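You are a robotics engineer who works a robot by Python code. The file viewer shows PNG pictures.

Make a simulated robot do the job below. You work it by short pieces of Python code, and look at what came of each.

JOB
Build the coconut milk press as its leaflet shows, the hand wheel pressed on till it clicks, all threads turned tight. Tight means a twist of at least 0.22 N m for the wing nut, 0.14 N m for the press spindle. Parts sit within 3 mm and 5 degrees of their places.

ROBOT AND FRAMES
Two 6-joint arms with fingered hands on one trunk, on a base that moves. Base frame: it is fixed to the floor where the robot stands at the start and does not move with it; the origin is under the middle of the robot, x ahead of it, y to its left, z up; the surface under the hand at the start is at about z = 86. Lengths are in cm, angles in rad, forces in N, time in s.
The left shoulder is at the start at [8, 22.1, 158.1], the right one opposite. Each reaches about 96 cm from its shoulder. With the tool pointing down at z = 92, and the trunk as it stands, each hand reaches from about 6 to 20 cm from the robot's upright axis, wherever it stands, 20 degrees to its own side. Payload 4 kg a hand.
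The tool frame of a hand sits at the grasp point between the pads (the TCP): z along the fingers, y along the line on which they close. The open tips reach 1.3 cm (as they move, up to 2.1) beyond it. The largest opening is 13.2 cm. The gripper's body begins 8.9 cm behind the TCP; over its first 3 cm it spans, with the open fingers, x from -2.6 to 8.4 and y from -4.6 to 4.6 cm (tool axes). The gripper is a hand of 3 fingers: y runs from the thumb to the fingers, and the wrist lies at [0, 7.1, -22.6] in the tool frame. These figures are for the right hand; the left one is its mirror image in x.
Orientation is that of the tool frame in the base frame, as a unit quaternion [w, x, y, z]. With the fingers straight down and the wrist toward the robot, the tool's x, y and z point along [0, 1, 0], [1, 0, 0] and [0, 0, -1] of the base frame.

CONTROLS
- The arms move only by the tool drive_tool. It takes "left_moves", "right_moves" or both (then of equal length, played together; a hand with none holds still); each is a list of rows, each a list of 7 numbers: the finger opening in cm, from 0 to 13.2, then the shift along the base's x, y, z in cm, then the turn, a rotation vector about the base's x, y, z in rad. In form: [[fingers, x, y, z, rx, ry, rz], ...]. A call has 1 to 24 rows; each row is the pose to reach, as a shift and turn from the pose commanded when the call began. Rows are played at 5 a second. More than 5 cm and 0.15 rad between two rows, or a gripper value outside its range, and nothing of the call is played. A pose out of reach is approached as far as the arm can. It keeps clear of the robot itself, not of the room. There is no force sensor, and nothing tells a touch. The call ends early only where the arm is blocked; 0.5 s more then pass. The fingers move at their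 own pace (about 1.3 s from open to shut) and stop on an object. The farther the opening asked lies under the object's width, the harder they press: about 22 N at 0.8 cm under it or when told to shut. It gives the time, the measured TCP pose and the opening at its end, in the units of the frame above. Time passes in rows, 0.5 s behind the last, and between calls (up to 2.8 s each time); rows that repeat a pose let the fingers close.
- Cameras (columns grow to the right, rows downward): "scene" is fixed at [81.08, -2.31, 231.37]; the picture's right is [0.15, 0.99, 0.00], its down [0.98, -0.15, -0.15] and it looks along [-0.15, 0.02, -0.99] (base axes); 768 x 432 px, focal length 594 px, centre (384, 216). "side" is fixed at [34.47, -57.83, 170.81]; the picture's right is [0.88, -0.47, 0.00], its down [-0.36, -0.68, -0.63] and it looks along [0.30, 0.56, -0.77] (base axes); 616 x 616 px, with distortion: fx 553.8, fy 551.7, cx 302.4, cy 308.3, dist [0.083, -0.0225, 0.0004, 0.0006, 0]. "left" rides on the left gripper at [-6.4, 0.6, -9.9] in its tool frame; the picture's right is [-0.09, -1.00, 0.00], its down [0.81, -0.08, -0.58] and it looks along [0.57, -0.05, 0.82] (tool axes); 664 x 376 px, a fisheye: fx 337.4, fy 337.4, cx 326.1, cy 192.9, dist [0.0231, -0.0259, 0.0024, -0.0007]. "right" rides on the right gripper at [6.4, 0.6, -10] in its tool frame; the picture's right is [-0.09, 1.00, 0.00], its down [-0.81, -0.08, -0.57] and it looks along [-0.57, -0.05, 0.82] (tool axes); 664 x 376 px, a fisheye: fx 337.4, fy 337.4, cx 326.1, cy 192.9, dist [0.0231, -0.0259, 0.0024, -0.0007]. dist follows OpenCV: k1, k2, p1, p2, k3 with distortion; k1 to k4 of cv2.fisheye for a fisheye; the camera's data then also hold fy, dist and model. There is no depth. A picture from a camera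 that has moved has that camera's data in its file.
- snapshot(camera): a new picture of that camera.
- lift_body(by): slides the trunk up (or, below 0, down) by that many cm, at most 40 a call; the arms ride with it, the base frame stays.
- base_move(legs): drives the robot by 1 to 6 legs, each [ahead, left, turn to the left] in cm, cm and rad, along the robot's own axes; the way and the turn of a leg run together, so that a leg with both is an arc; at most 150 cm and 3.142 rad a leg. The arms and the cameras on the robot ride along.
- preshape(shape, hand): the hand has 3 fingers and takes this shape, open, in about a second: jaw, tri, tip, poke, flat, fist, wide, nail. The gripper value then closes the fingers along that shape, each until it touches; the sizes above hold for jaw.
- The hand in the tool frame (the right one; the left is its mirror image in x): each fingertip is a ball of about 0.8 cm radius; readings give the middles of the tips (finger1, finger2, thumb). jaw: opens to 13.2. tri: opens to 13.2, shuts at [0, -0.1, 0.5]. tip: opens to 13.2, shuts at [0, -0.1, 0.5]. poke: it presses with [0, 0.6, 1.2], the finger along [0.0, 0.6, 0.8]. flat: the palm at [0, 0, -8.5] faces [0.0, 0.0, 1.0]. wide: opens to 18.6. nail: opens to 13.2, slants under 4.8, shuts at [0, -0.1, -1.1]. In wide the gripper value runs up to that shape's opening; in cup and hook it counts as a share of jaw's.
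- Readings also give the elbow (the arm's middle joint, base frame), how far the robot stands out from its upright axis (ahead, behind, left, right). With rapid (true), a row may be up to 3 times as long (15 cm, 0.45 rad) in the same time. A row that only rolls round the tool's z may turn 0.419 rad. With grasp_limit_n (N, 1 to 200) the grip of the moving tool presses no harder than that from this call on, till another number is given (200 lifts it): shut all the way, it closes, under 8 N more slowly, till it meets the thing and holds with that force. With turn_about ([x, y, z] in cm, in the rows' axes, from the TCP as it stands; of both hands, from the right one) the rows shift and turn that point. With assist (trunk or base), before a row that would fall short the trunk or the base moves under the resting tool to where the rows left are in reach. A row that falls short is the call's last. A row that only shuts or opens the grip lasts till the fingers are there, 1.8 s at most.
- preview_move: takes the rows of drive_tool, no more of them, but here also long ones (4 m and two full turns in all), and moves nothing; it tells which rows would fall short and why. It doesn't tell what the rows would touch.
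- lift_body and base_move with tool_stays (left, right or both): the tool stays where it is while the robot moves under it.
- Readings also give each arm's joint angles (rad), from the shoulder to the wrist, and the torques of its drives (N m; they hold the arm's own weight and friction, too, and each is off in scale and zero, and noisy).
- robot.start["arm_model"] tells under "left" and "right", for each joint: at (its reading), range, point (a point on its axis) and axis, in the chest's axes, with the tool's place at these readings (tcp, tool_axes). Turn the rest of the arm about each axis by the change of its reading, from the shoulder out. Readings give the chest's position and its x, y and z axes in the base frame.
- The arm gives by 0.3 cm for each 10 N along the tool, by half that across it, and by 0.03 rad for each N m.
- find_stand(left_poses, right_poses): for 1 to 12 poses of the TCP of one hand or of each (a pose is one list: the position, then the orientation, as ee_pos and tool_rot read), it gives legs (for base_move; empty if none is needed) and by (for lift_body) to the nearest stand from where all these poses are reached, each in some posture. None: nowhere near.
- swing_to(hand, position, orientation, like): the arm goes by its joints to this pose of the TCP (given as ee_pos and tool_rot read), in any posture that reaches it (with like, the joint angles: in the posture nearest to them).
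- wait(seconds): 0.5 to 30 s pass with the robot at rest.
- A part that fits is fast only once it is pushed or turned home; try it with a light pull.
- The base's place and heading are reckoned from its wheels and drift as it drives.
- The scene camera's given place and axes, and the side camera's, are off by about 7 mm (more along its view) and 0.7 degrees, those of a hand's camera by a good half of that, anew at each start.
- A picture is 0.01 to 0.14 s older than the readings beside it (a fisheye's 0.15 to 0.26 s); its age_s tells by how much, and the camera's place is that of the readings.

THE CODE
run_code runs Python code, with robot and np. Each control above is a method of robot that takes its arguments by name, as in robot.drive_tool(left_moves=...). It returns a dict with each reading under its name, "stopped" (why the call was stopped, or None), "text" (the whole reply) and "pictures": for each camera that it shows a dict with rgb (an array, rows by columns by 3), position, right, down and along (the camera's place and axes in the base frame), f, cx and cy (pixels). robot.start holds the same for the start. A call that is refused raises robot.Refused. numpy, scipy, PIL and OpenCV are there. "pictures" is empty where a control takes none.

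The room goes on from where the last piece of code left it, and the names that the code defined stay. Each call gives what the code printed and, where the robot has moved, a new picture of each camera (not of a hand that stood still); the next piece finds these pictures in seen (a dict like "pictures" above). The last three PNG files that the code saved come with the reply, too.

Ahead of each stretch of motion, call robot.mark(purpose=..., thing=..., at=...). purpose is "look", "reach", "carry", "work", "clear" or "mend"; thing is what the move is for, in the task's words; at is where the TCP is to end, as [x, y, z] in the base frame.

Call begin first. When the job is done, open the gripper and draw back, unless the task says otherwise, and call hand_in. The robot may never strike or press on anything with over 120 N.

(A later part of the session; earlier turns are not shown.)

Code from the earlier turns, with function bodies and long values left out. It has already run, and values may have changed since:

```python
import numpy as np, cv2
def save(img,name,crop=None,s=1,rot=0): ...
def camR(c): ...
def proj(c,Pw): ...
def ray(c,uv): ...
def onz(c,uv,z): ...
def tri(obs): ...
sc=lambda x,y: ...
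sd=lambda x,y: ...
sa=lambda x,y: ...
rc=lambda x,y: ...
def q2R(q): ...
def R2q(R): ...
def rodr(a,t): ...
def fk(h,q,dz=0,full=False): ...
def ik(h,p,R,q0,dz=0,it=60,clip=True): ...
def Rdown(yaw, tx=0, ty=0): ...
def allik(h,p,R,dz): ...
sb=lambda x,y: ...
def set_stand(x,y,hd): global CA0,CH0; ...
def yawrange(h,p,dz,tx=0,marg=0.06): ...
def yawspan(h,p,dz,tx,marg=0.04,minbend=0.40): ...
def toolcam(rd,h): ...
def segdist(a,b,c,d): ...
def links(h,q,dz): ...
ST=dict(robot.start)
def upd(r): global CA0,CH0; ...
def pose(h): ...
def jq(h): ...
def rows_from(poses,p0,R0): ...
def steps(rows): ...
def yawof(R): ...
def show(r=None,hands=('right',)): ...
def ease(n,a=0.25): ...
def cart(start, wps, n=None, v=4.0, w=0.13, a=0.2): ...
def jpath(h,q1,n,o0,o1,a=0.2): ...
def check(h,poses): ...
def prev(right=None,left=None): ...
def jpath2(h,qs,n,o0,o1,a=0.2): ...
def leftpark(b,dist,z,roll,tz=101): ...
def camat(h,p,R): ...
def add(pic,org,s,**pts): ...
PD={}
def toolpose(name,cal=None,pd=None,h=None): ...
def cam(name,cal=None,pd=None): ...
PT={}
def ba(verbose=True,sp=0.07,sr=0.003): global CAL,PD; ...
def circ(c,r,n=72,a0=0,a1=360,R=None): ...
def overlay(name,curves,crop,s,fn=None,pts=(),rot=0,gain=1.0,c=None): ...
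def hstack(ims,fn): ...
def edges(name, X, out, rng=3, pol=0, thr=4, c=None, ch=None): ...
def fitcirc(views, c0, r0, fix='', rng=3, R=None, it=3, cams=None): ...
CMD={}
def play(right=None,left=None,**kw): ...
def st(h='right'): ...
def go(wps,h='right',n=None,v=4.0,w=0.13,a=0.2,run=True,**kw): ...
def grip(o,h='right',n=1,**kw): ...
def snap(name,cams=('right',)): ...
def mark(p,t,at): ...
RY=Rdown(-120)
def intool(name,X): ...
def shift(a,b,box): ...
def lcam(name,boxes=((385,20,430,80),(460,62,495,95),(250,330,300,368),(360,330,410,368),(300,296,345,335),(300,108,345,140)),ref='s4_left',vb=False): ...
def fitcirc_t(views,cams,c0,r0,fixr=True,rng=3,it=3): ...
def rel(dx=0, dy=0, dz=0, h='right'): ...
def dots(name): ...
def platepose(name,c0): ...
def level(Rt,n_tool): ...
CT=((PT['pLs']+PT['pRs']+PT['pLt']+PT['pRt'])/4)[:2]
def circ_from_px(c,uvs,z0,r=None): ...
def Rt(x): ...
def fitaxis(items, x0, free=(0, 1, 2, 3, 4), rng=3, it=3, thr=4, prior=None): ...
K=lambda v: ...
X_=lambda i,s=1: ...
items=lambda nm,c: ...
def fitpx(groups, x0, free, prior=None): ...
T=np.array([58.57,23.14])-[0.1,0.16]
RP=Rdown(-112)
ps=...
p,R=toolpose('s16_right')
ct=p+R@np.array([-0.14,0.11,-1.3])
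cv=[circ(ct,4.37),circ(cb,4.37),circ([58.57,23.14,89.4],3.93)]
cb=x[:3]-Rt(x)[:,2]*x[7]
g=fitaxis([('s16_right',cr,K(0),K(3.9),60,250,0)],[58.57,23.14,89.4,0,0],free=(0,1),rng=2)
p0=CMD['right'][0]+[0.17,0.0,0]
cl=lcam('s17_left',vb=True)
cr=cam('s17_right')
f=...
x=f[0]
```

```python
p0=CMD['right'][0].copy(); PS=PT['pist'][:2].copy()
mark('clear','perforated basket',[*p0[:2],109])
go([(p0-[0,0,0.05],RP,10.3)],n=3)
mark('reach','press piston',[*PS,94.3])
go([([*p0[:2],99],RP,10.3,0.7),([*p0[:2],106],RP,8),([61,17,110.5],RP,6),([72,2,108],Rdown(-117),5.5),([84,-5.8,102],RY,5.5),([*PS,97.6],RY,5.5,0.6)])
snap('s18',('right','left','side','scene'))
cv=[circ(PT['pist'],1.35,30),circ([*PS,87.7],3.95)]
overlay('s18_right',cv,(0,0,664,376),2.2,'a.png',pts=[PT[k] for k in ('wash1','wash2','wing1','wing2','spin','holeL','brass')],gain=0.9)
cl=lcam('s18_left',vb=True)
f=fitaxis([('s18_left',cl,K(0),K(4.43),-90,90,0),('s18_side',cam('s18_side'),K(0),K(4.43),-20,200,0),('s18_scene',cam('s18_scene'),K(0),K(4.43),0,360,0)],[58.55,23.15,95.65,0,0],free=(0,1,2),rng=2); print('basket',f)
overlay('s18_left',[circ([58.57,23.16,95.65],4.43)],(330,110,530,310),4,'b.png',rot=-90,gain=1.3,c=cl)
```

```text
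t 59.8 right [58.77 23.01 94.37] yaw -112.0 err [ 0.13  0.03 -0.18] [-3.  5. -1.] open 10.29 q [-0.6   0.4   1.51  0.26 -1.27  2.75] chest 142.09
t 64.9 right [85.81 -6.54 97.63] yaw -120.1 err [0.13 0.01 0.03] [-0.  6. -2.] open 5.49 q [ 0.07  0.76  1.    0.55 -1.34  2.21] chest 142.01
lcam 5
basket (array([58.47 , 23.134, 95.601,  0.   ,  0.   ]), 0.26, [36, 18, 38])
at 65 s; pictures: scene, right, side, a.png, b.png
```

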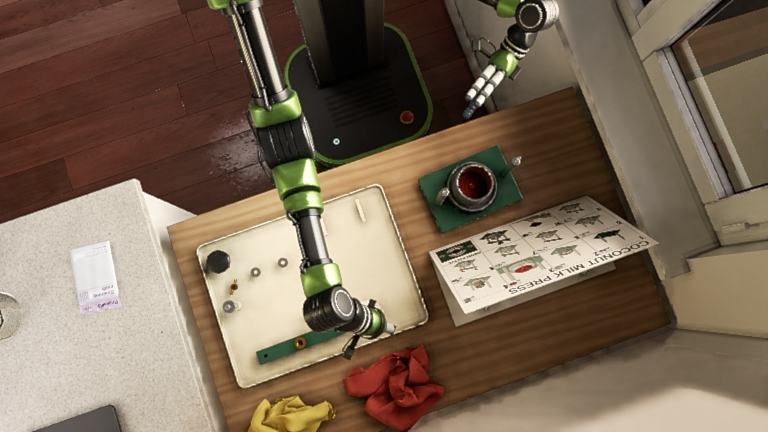

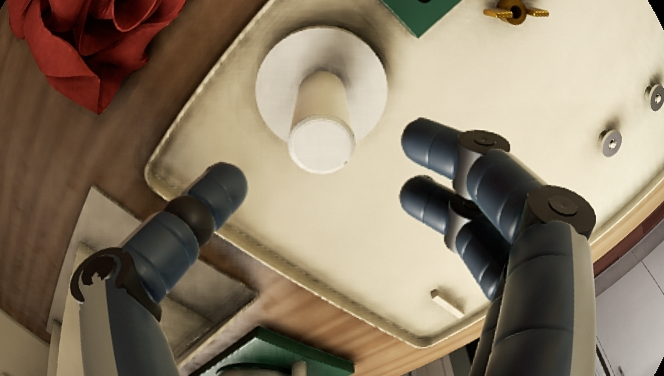

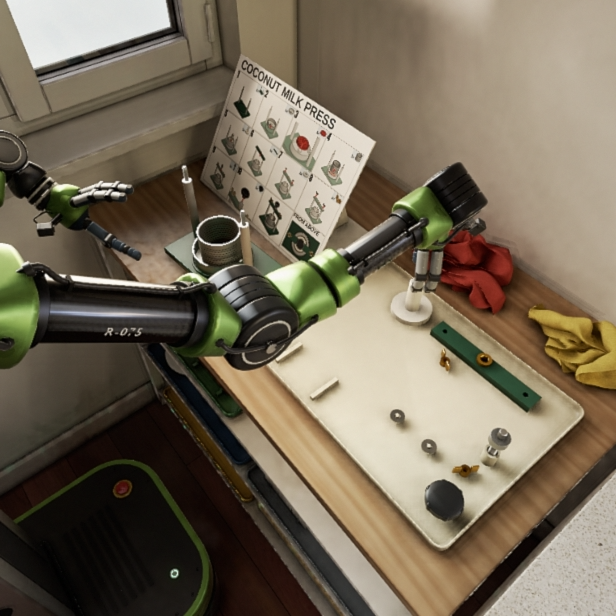

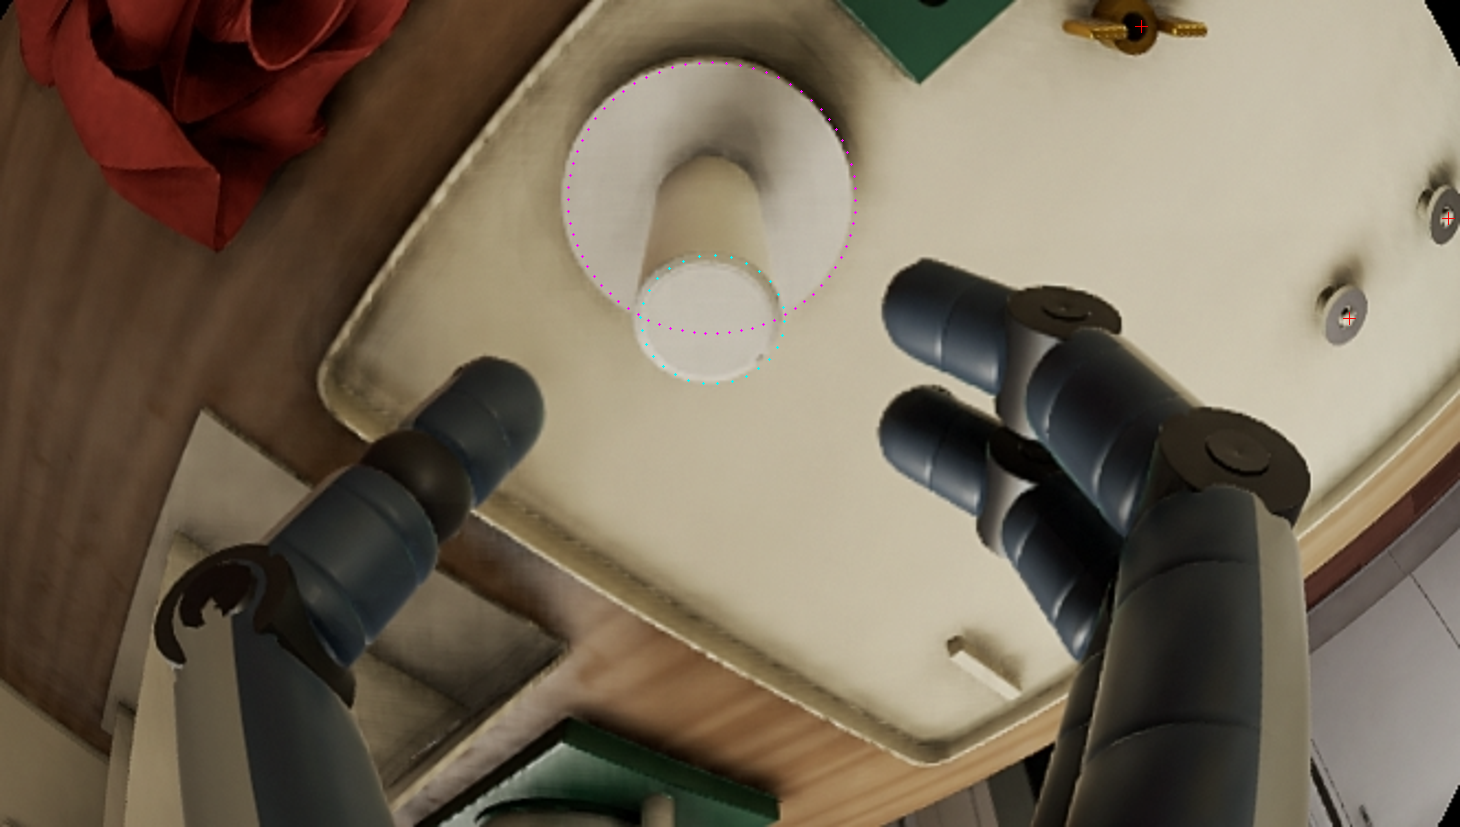

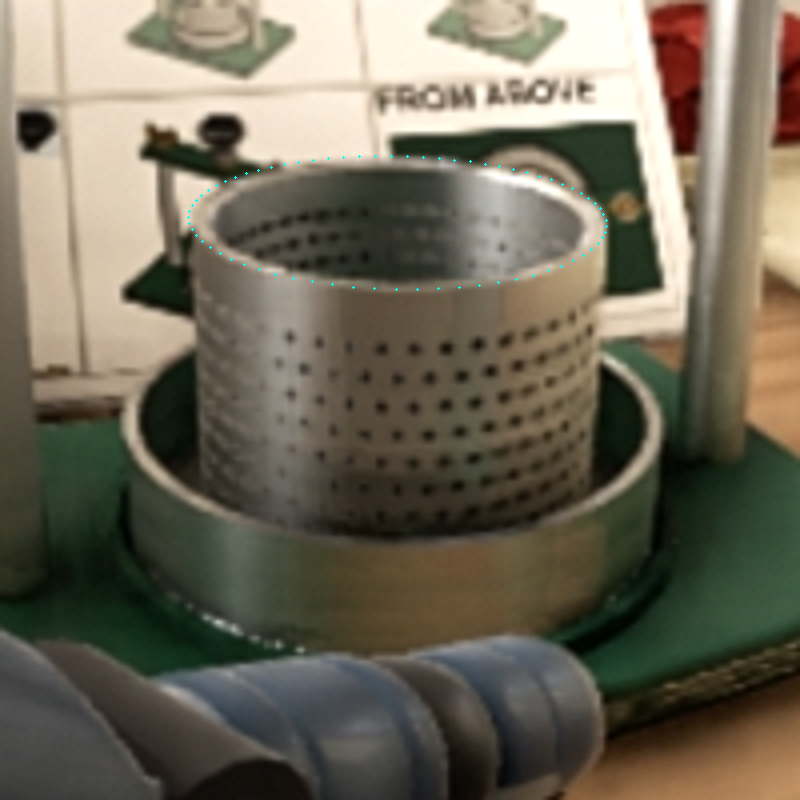

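```python
add('s18_right',(0,0),2.2,pist=(707,319),wash1=(1446,217),wash2=(1346,317),wing2=(1133,26),w2f=(953,649),bFR=(563,738),bNR=(778,818),stand=(203,409))
s=ba(sp=0.14,sr=0.003,verbose=True)
c=cam('s18_right'); pp=PT['pist']
f18=fitaxis([('s18_right',c,K(0),X_(5),0,360,0),('s18_right',c,X_(7,-1),X_(6),-140,80,0)],[*pp[:2],pp[2]-0.1,0,0,1.35,3.95,7.1],free=(0,1,5,6,7),rng=3,thr=3); print(f18)
o=intool('s18_right',pp); print(pp,o)
mark('reach','press piston',rel(o[0],o[1]-0.18,-o[2]-0.7))
go([(rel(o[0],o[1]-0.18,-o[2]-0.7),RY,4.0)],v=1.5)
grip(1.0,n=2,grasp_limit_n=16)
mark('carry','press piston',[*CT,98.7])
go([(rel(dz=5),RY,1.0)],v=2.0)
snap('s19',('right','side','left'))
overlay('s19_right',[],(190,30,470,260),4,'a.png',gain=0.9)
```

```text
rms 0.38 {('s0_scene', 'w1f'): [1.4, 0.6], ('s14_right', 'w1n'): [-0.0, 1.8], ('s4_right', 'faTR'): [0.2, 1.3], ('s4_right', 'Rtip2'): [-1.3, 1.1], ('s4_scene', 'Ltip1'): [-0.6, 1.3]}
scene [ 0.382 -0.288  1.015] [-12.715   4.341   2.667]
side [-0.615  0.134  0.489] [5.226 4.959 3.763]
left [ 0.385 -0.307 -0.078] [-2.003 -0.416  1.505]
right [-0.261 -0.024  0.21 ] [11.58   5.756 -3.474]
pre [-0.038  0.037 -0.001] []
(array([85.623, -6.516, 94.637,  0.   ,  0.   ,  1.39 ,  4.031,  7.077]), 0.23, [79, 51])
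[85.695 -6.559 94.737] [-0.062 -0.044  2.944]
t 66.2 right [85.75 -6.22 93.93] yaw -120.2 err [ 0.01  0.11 -0.03] [-2.  7. -3.] open 3.74 q [ 0.07  0.76  0.89  0.57 -1.25  2.15] chest 142.01
t 67.4 right [85.74 -6.23 93.91] yaw -120.2 err [ 0.    0.1  -0.05] [-2.  7. -3.] open 2.33 q [ 0.07  0.76  0.89  0.57 -1.25  2.15] chest 142.01
tips [[1.18, 1.97, 0.46], [-1.16, 1.62, 0.53], [-0.1, -1.75, 0.38]]
t 68.7 right [85.96 -6.2  99.07] yaw -120.3 err [0.22 0.13 0.11] [-2.  7. -5.] open 2.24 q [ 0.07  0.78  1.02  0.55 -1.36  2.23] chest 142.01
at 69 s; pictures: scene, right, side, a.png
```

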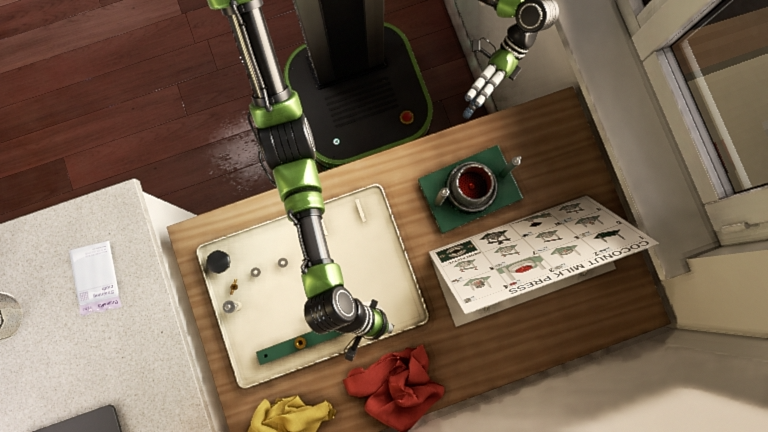

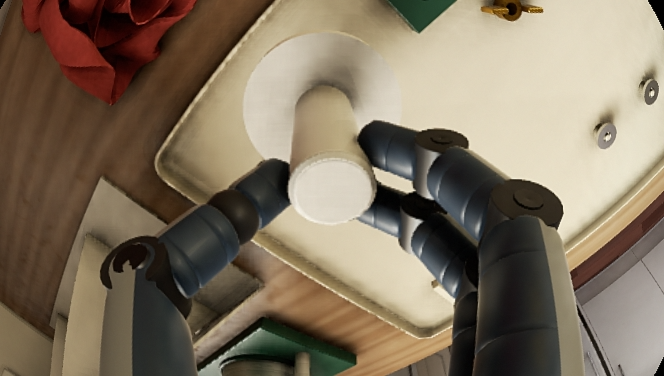

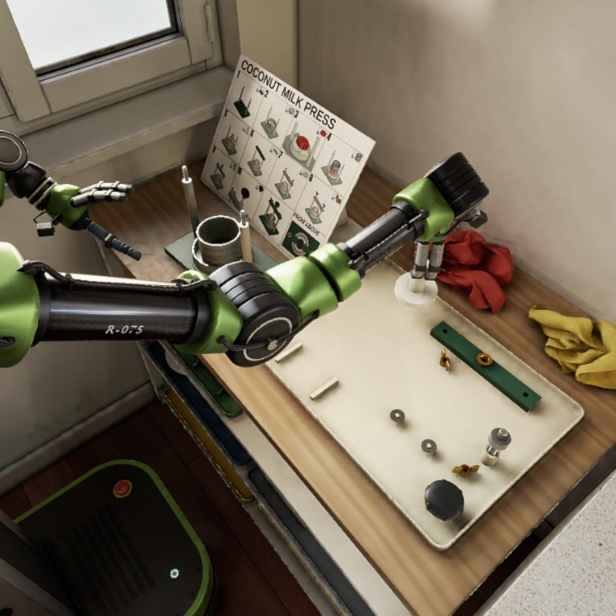

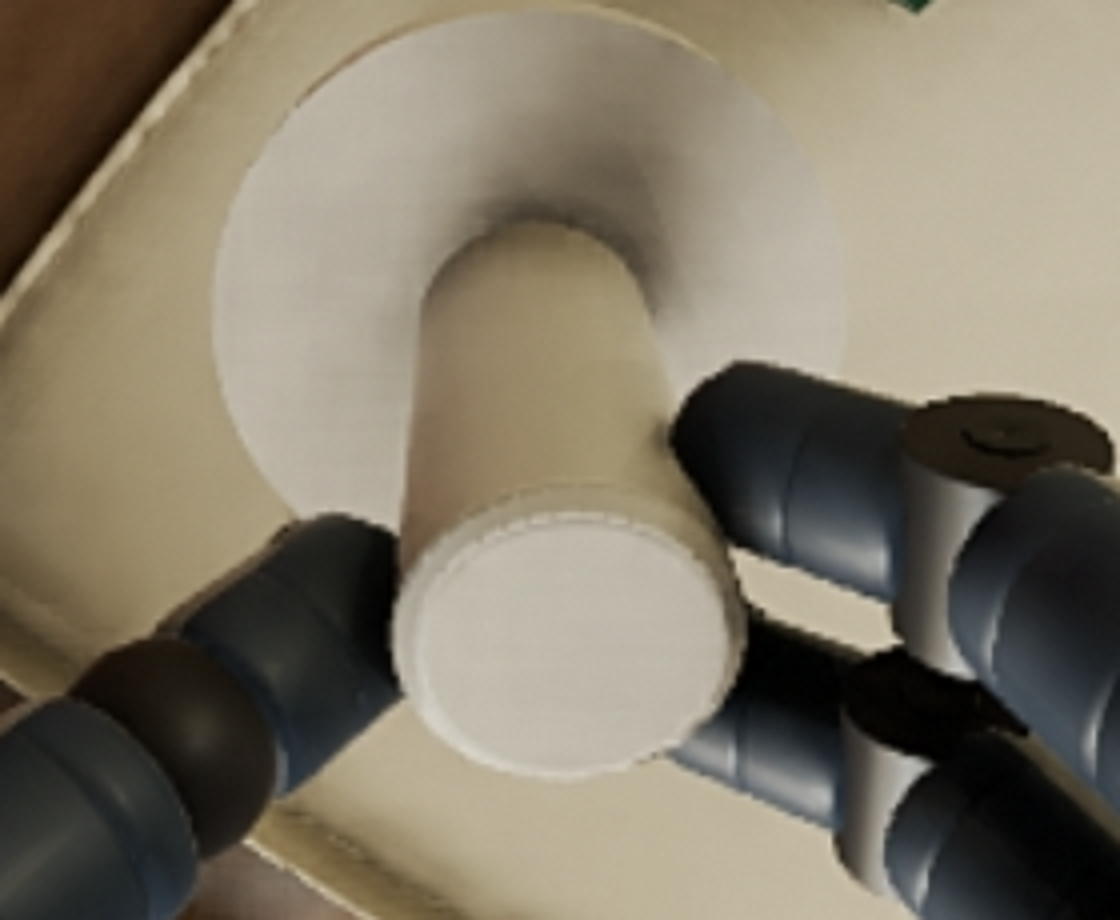

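```python
c=cam('s19_right'); p,R=toolpose('s19_right'); d=f18[0][5:]
f=fitaxis([('s19_right',c,K(0),X_(5),0,360,0),('s19_right',c,X_(7,-1),X_(6),-130,90,0)],[*(p+R@np.array([0,0.15,-0.65])),0,0,*d],free=(0,1,2,3,4),rng=5,thr=2); print(f); x=f[0]
ob=intool('s19_right',x[:3]-Rt(x)[:,2]*x[7]); n_t=R.T@Rt(x)[:,2]; print(intool('s19_right',x[:3]),ob,n_t)
RP2=level(Rdown(-112),n_t); T=np.array([58.5,23.14,0])-RP2@ob-[0.1,0.13,0]; print(T)
mark('carry','press piston',[*T[:2],98.7])
ps=go([([84,-5.5,104.5],RY,1),([77,1,107.5],RY,1),([70,12.5,108],Rdown(-116),1),([65.5,21,107.5],RP2,1),([*T[:2],106],RP2,1,0.8),([*T[:2],104.4],RP2,1,0.4)],run=False)
print(len(ps),check('right',ps),min(np.linalg.norm(p[:2]-PT['pRt'][:2])-4.0-0.9 for p,R,o in ps))
overlay('s19_right',[circ(x[:3],x[5],R=Rt(x)),circ(x[:3]-Rt(x)[:,2]*x[7],x[6],R=Rt(x))],(190,20,470,260),3,'a.png',gain=0.9)
```

```text
(array([85.799, -6.426, 99.661,  0.019, -0.023,  1.39 ,  4.031,  7.077]), 0.44, [75, 38])
[-0.028  0.279 -0.589] [0.077 0.045 6.483] [-0.015  0.033 -0.999]
[58.515 23.244  6.478]
17 ('err 0.01 margin 0.17', array([-0.604,  0.519,  1.644,  0.25 , -1.542,  2.829])) 2.7378276565641326
at 69 s; pictures: a.png
```

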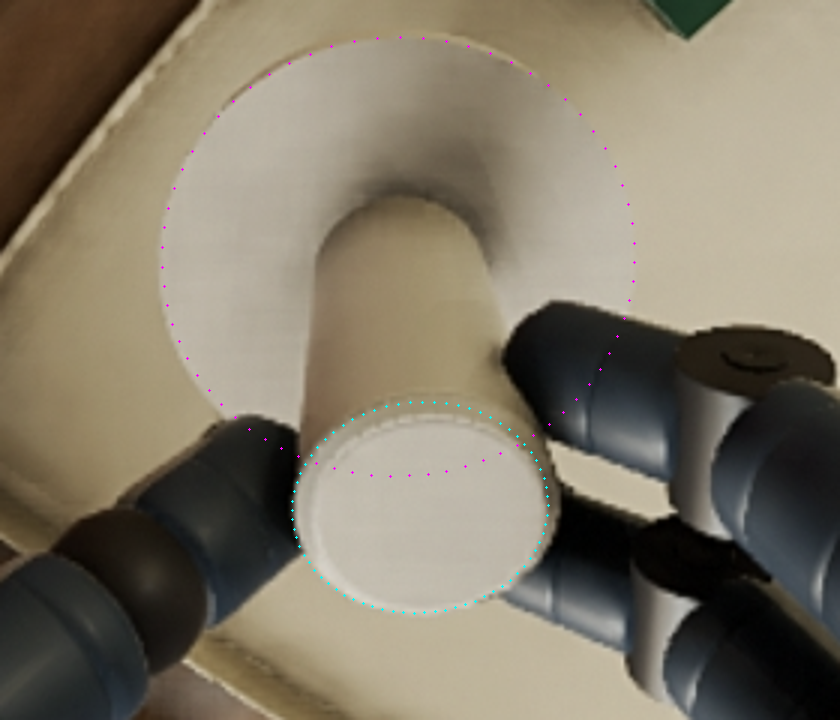

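```python
r=play(ps); st()
snap('s20',('right','left','side'))
cr=cam('s20_right'); cl=lcam('s20_left',vb=True); p,R=toolpose('s20_right'); pb=p+R@ob; print(pb)
g=fitaxis([('s20_right',cr,K(0),K(4.03),-130,90,0)],[*pb,0,0],free=(0,1),rng=3); print('disc R',g)
g2=fitaxis([('s20_right',cr,K(0),X_(5),-130,90,0),('s20_left',cl,K(0),X_(5),-90,90,0),('s20_left',cl,X_(6,-1),X_(5),100,240,0)],[*pb,0,0,4.03,1.2],free=(0,1,2,5,6),rng=3); print('disc RL',g2)
cv=[circ(g2[0][:3],g2[0][5]),circ(g2[0][:3]-[0,0,g2[0][6]],g2[0][5]),circ([58.5,23.14,95.62],4.43)]
overlay('s20_right',cv,(140,0,520,260),3.5,'a.png',gain=1.1,pts=[PT['bNL'],PT['bNR'],PT['bFL']])
overlay('s20_left',cv,(250,130,450,300),5,'b.png',rot=-90,gain=1.1,c=cl)
```

```text
t 73.2 right [ 58.62  23.41 104.29] yaw -112.0 err [ 0.1   0.17 -0.11] [-4.  2. -1.] open 2.24 q [-0.6   0.52  1.64  0.25 -1.54  2.83] chest 142.06
lcam 5
[58.492 23.15  97.813]
disc R (array([58.633, 23.118, 97.813,  0.   ,  0.   ]), 0.65, [44])
disc RL (array([58.388, 23.23 , 97.576,  0.   ,  0.   ,  4.165,  0.987]), 0.18, [42, 12, 15])
at 73 s; pictures: scene, right, side, a.png, b.png
```

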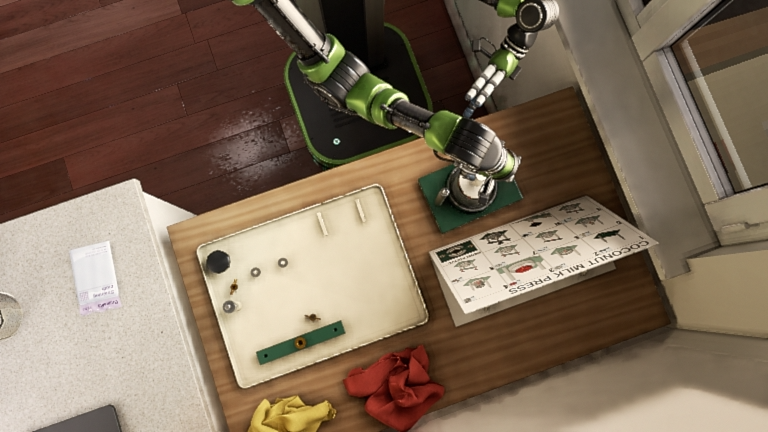

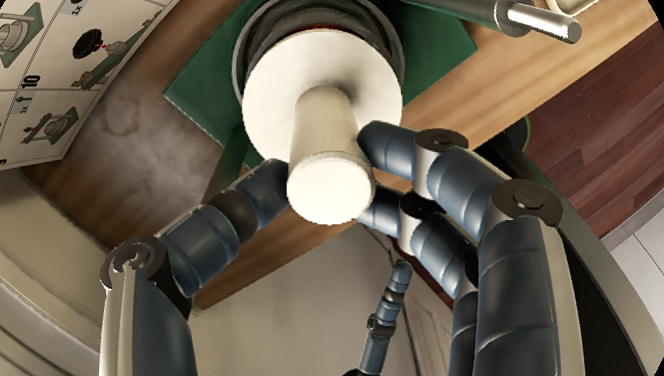

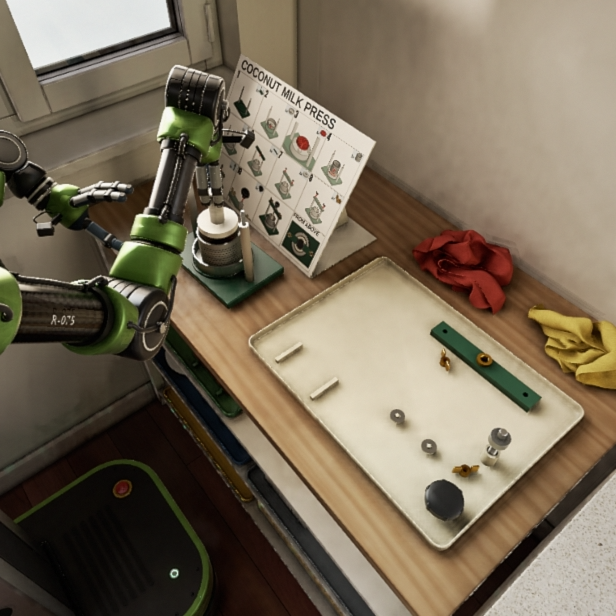

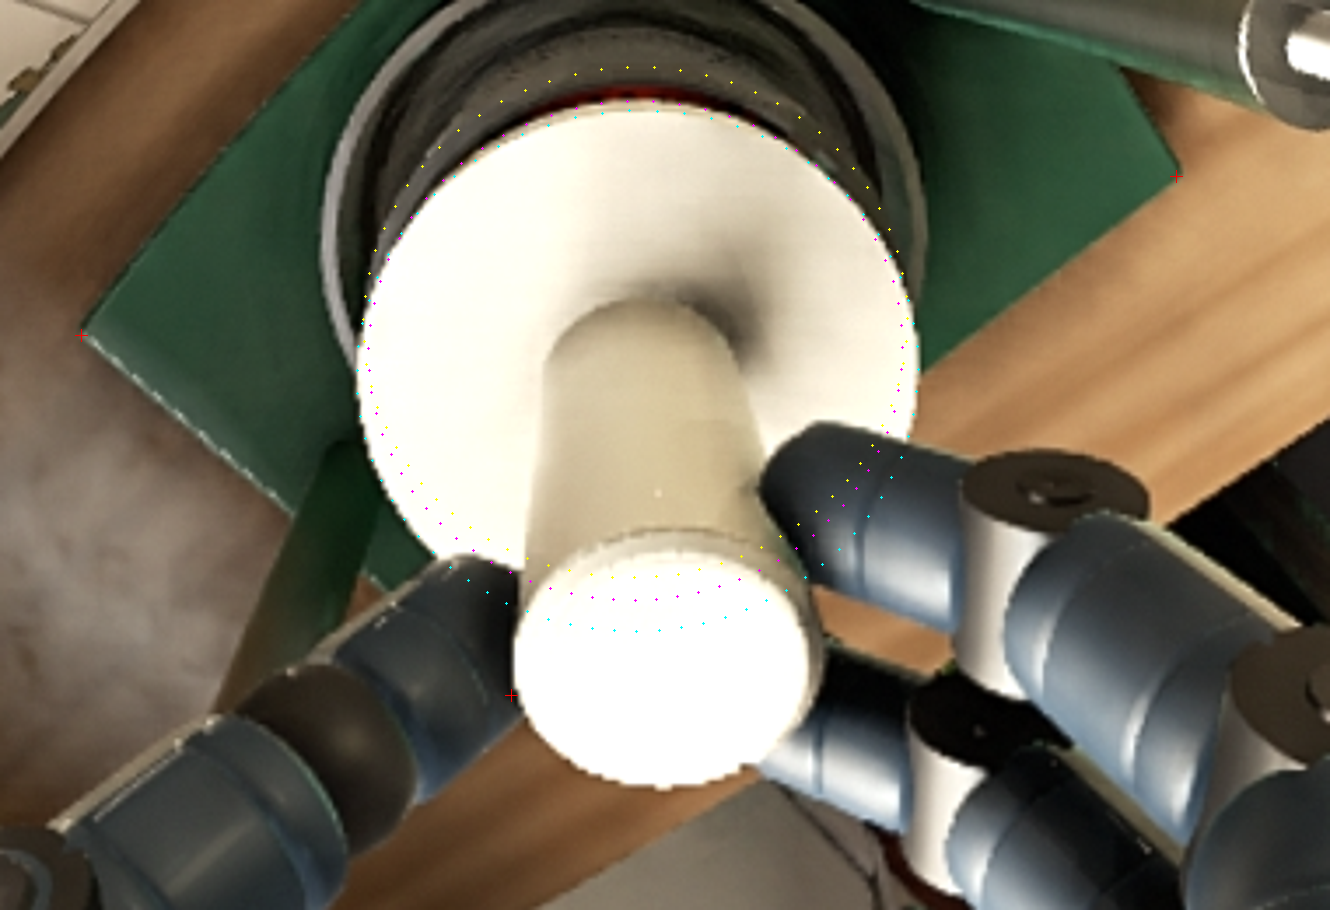

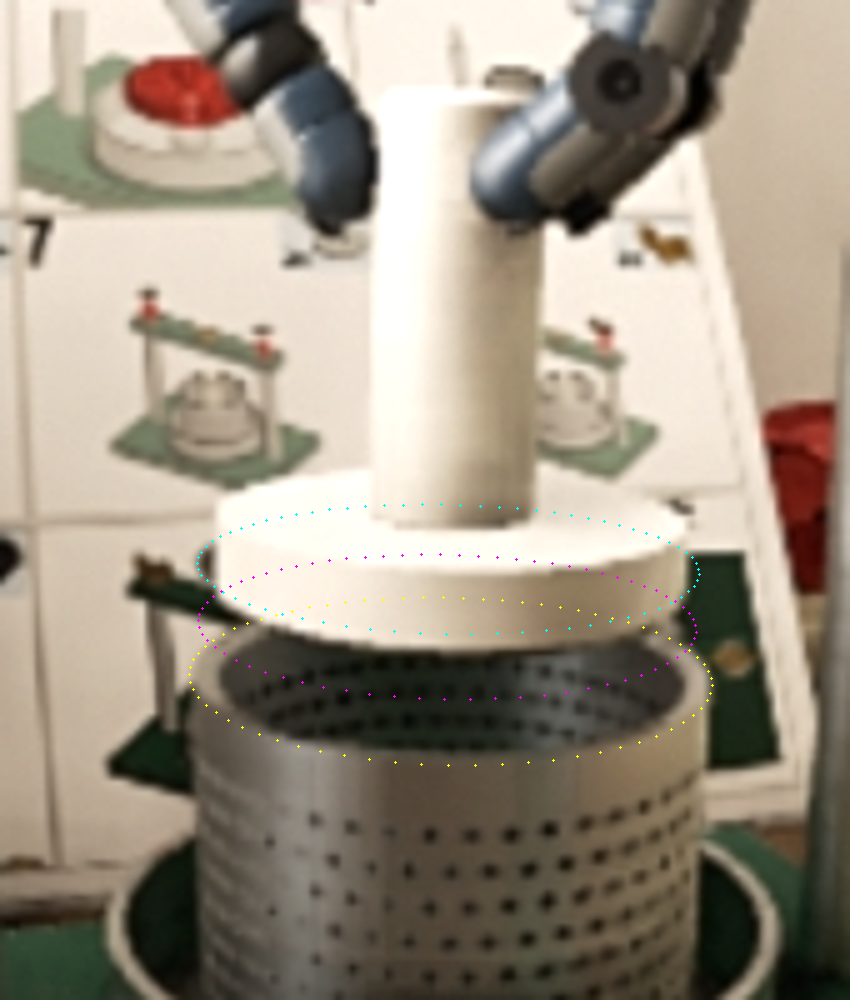

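```python
add('s20_right',(140,0),3.5,bNR=(1180,174),bFL=(81,333))
add('s20_right',(0,0),1,pRt=(574.5,33),pRs=(512,15))
s=ba(sp=0.14,sr=0.003,verbose=True); print(PD['s20_right'])
cr=cam('s20_right'); cl=lcam('s20_left')
g2=fitaxis([('s20_right',cr,K(0),X_(5),-130,-60,0),('s20_right',cr,K(0),X_(5),10,100,0),('s20_right',cr,X_(6,-1),X_(5),-50,10,0),('s20_left',cl,K(0),X_(5),130,210,0),('s20_left',cl,X_(6,-1),X_(5),110,230,0)],[58.65,23.12,98.5,0,0,3.9,1.3],free=(0,1,2,5,6),rng=3); print('disc RL',g2)
cv=[circ(g2[0][:3],g2[0][5]),circ(g2[0][:3]-[0,0,g2[0][6]],g2[0][5]),circ([58.5,23.14,95.62],4.43),circ([58.5,23.14,95.62],4.0)]
overlay('s20_left',cv,(330,160,420,280),9,'b.png',rot=-90,gain=0.9,c=cl)
overlay('s20_right',cv,(220,0,420,170),6,'a.png',gain=1.0)
```

```text
rms 0.39 {('s0_scene', 'w1f'): [1.4, 0.6], ('s14_right', 'w1n'): [-0.0, 1.8], ('s4_right', 'faTR'): [0.2, 1.4], ('s4_right', 'Rtip2'): [-1.4, 1.2], ('s4_scene', 'Ltip1'): [-0.6, 1.3]}
scene [ 0.404 -0.266  0.999] [-12.593   4.232   2.852]
side [-0.602  0.124  0.474] [5.397 4.828 4.138]
left [ 0.374 -0.292 -0.074] [-2.081 -0.211  2.052]
right [-0.26  -0.021  0.225] [11.053  5.367 -3.511]
pre [-0.031  0.048 -0.001] []
[-0.045  0.041 -0.079  0.001  0.001 -0.   ]
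disc RL (array([58.645, 23.153, 98.386,  0.   ,  0.   ,  3.938,  1.201]), 0.17, [16, 22, 15, 18, 30])
at 73 s; pictures: b.png, a.png
```

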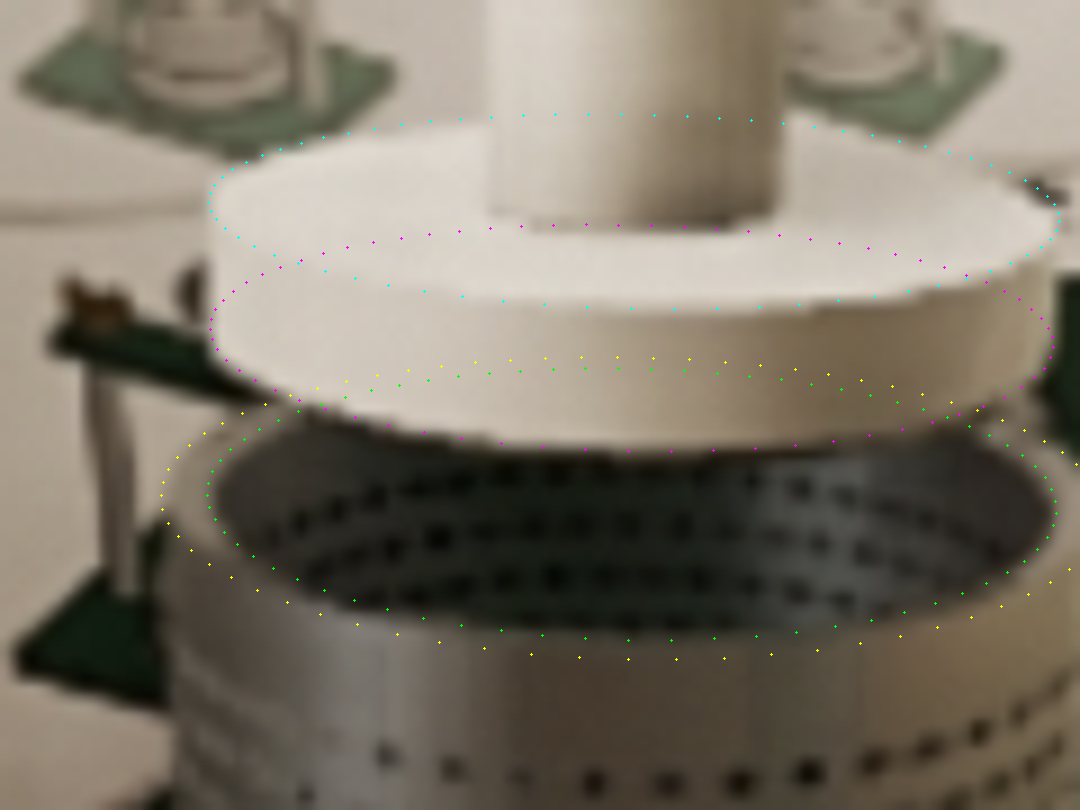

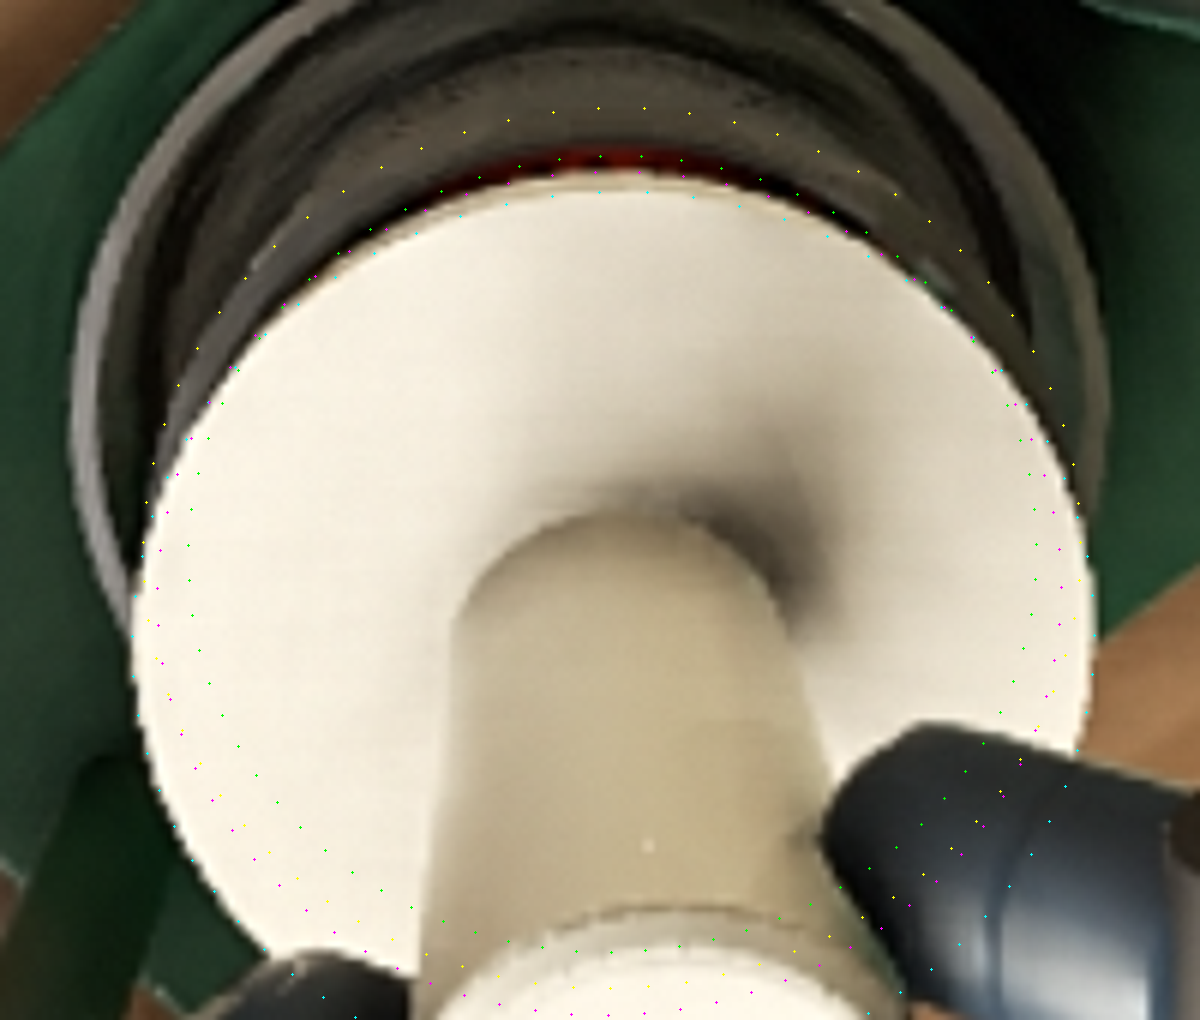

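```python
p0=CMD['right'][0]+[-0.07,0.0,0]
go([(p0-[0,0,0.9],RP2,1),(p0-[0,0,2.0],RP2,1,0.5),(p0-[0,0,5.3],RP2,1,1.2),(p0-[0,0,6.3],RP2,1,0.5)],v=1.0)
snap('s21',('right','left'))
cl=lcam('s21_left',vb=True)
hstack([overlay('s20_right',[],(260,100,400,240),4,gain=0.9),overlay('s21_right',[],(260,100,400,240),4,gain=0.9)],'a.png')
overlay('s21_left',[circ([58.55,23.15,z],1.35,24) for z in (99,100)],(290,130,450,300),5,'b.png',rot=-90,gain=1.0,c=cl)
print(shift('s20_right','s21_right',(295,150,370,225)))
```

```text
t 75.4 right [58.48 23.29 98.13] yaw -112.0 err [0.03 0.05 0.03] [-4.  4. -1.] open 2.18 q [-0.6   0.45  1.55  0.25 -1.39  2.79] chest 142.06
lcam 5
[-2.01  0.03  0.96]
at 75 s; pictures: scene, right, side, a.png, b.png
```

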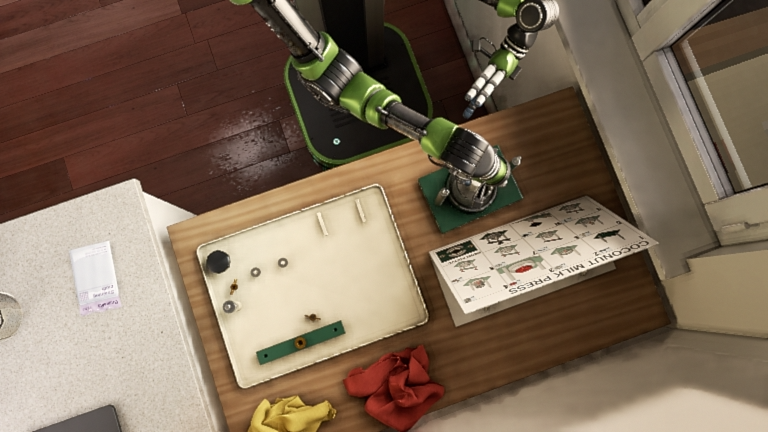

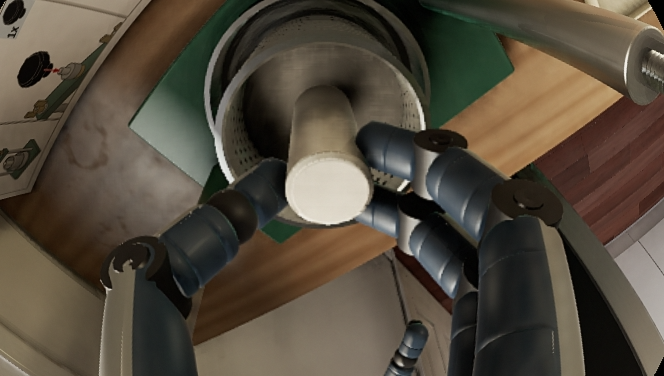

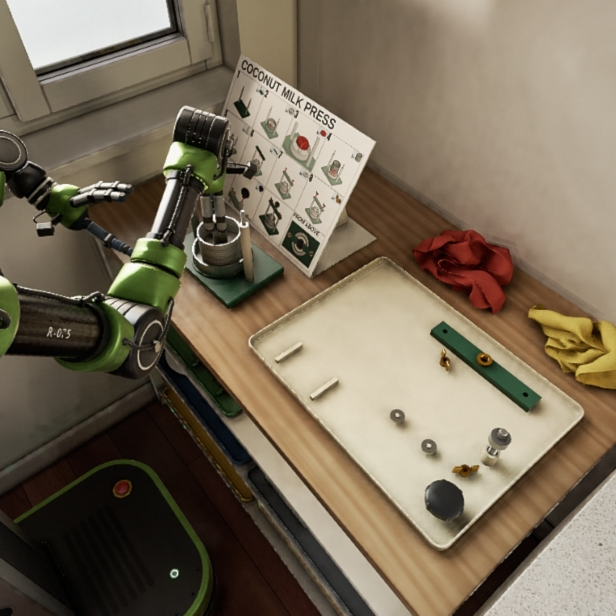

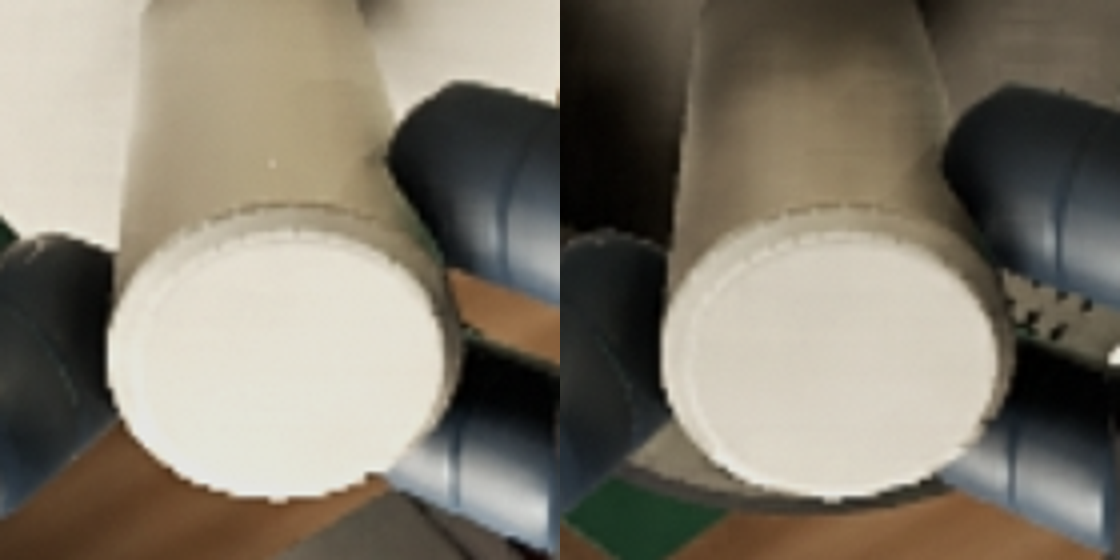

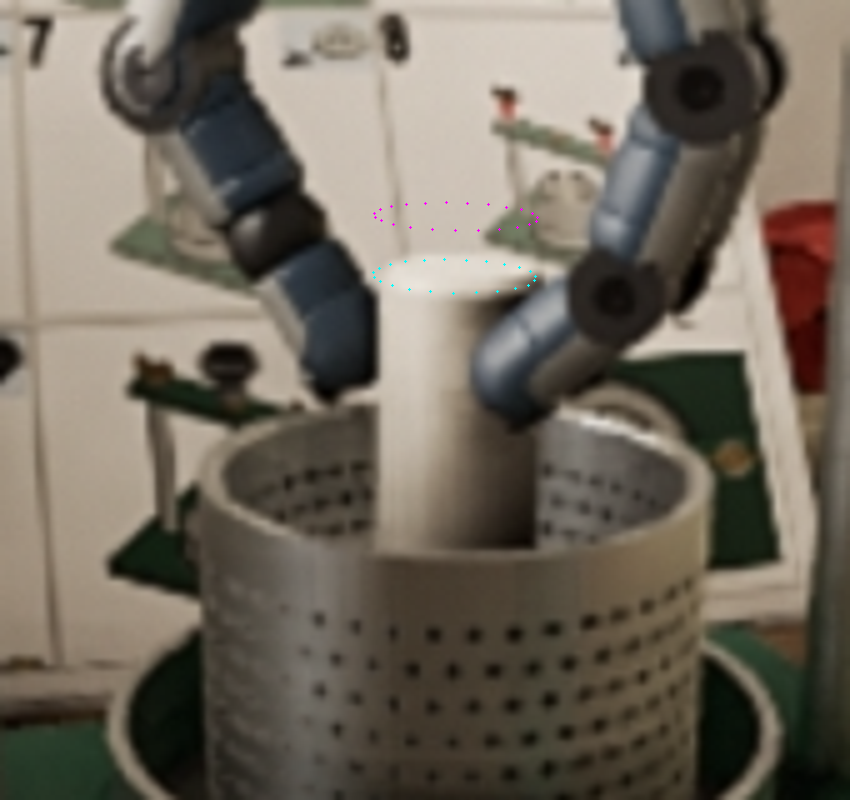

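```python
tq0=np.array(ST['right_joint torques'])
go([(rel(dz=-0.3),RP2,1)],n=2)
snap('s22',('right','left'))
print(tq0,np.array(ST['right_joint torques']))
print(shift('s21_right','s22_right',(295,150,370,225)),shift('s21_left','s22_left',(335,200,352,228)),shift('s21_left','s22_left',(460,62,495,95)))
cl=lcam('s22_left',vb=True)
overlay('s22_left',[circ([58.55,23.15,z],1.35,24) for z in (99,100)],(310,160,400,270),6,'b.png',rot=-90,gain=1.0,c=cl)
```

```text
t 76.1 right [58.43 23.21 97.73] yaw -112.0 err [-0.02 -0.03 -0.07] [-2.  4. -1.] open 2.18 q [-0.6   0.45  1.54  0.26 -1.38  2.79] chest 142.06
[-0.83 19.34  0.26  8.35  0.05  0.42 -0.1 ] [-0.73 18.5  -0.75  8.69  0.    0.38  0.03]
[-0.11 -0.01  0.98] [1.35 0.57 0.95] [-0.01  0.05  1.  ]
lcam 4
at 76 s; pictures: scene, side, b.png
```

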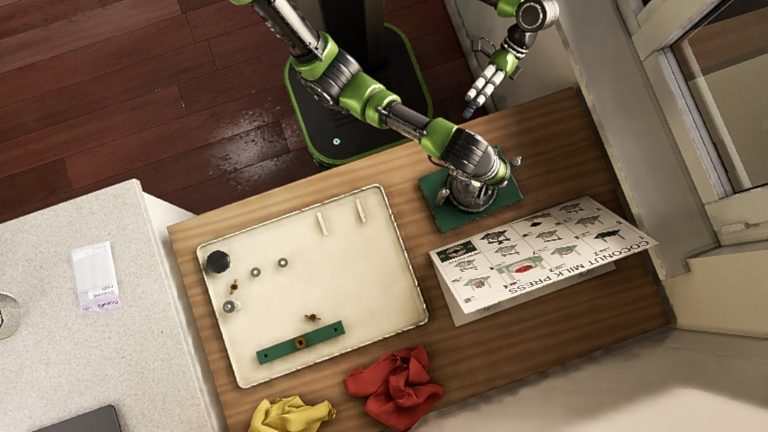

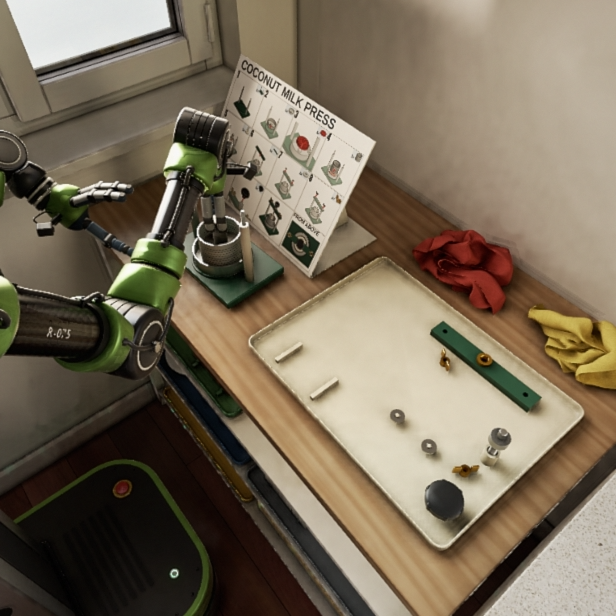

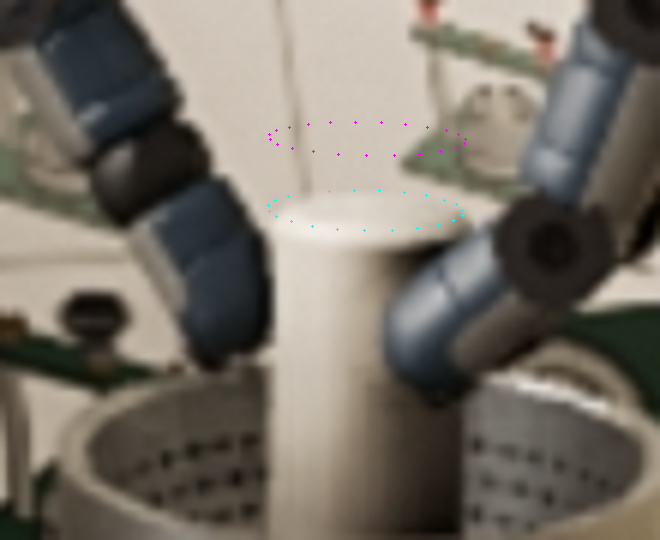

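```python
go([(rel(dz=-0.4),RP2,1)],n=2)
snap('s23',('right','left'))
print(np.array(ST['right_joint torques']))
print(shift('s22_right','s23_right',(295,150,370,225)),shift('s22_left','s23_left',(335,200,352,228)),shift('s22_left','s23_left',(460,62,495,95)))
```

```text
t 76.8 right [58.59 23.32 97.35] yaw -112.0 err [ 0.14  0.08 -0.05] [-4.  4. -1.] open 2.17 q [-0.6   0.45  1.54  0.26 -1.37  2.78] chest 142.06
[-0.66 18.86 -0.36  8.55  0.12  0.39 -0.16]
[ 0.01 -0.09  0.99] [5.01 0.25 0.89] [0.01 0.01 1.  ]
at 77 s; pictures: scene, right, side
```

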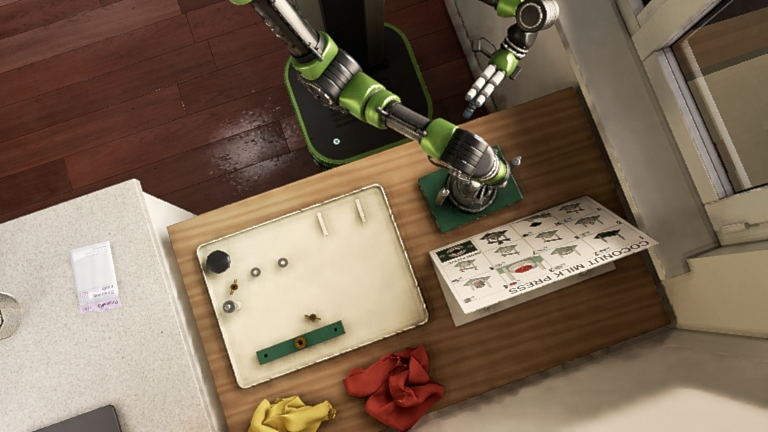

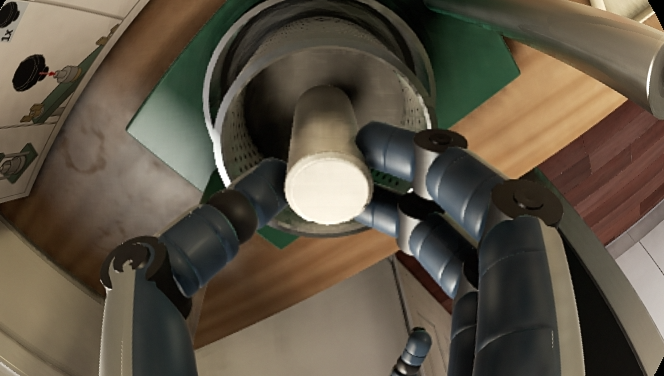

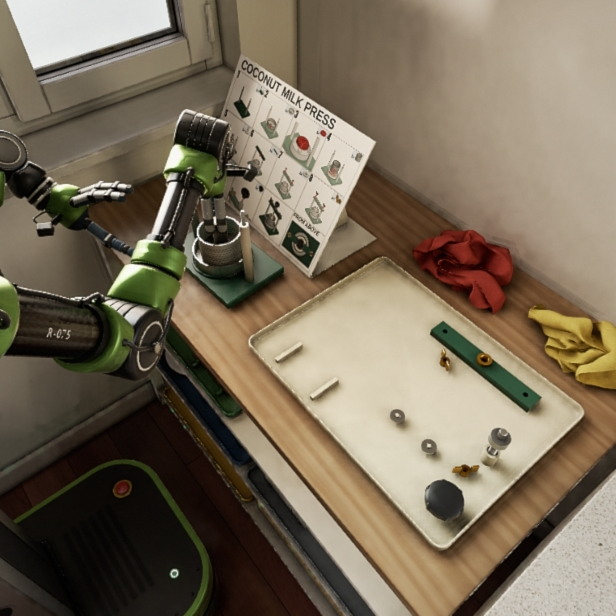

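```python
snap('s23',('right','left'))
go([(rel(dz=-0.65),RP2,1)],n=3)
print(np.array(ST['right_joint torques']))
```

```text
t 77.6 right [58.56 23.32 96.96] yaw -112.0 err [0.11 0.08 0.21] [-2.  2. -1.] open 2.18 q [-0.6   0.45  1.53  0.26 -1.36  2.78] chest 142.08
[-1.62 16.04 -0.02  6.62 -0.1   0.15 -0.09]
at 78 s; pictures: scene, right, side
```

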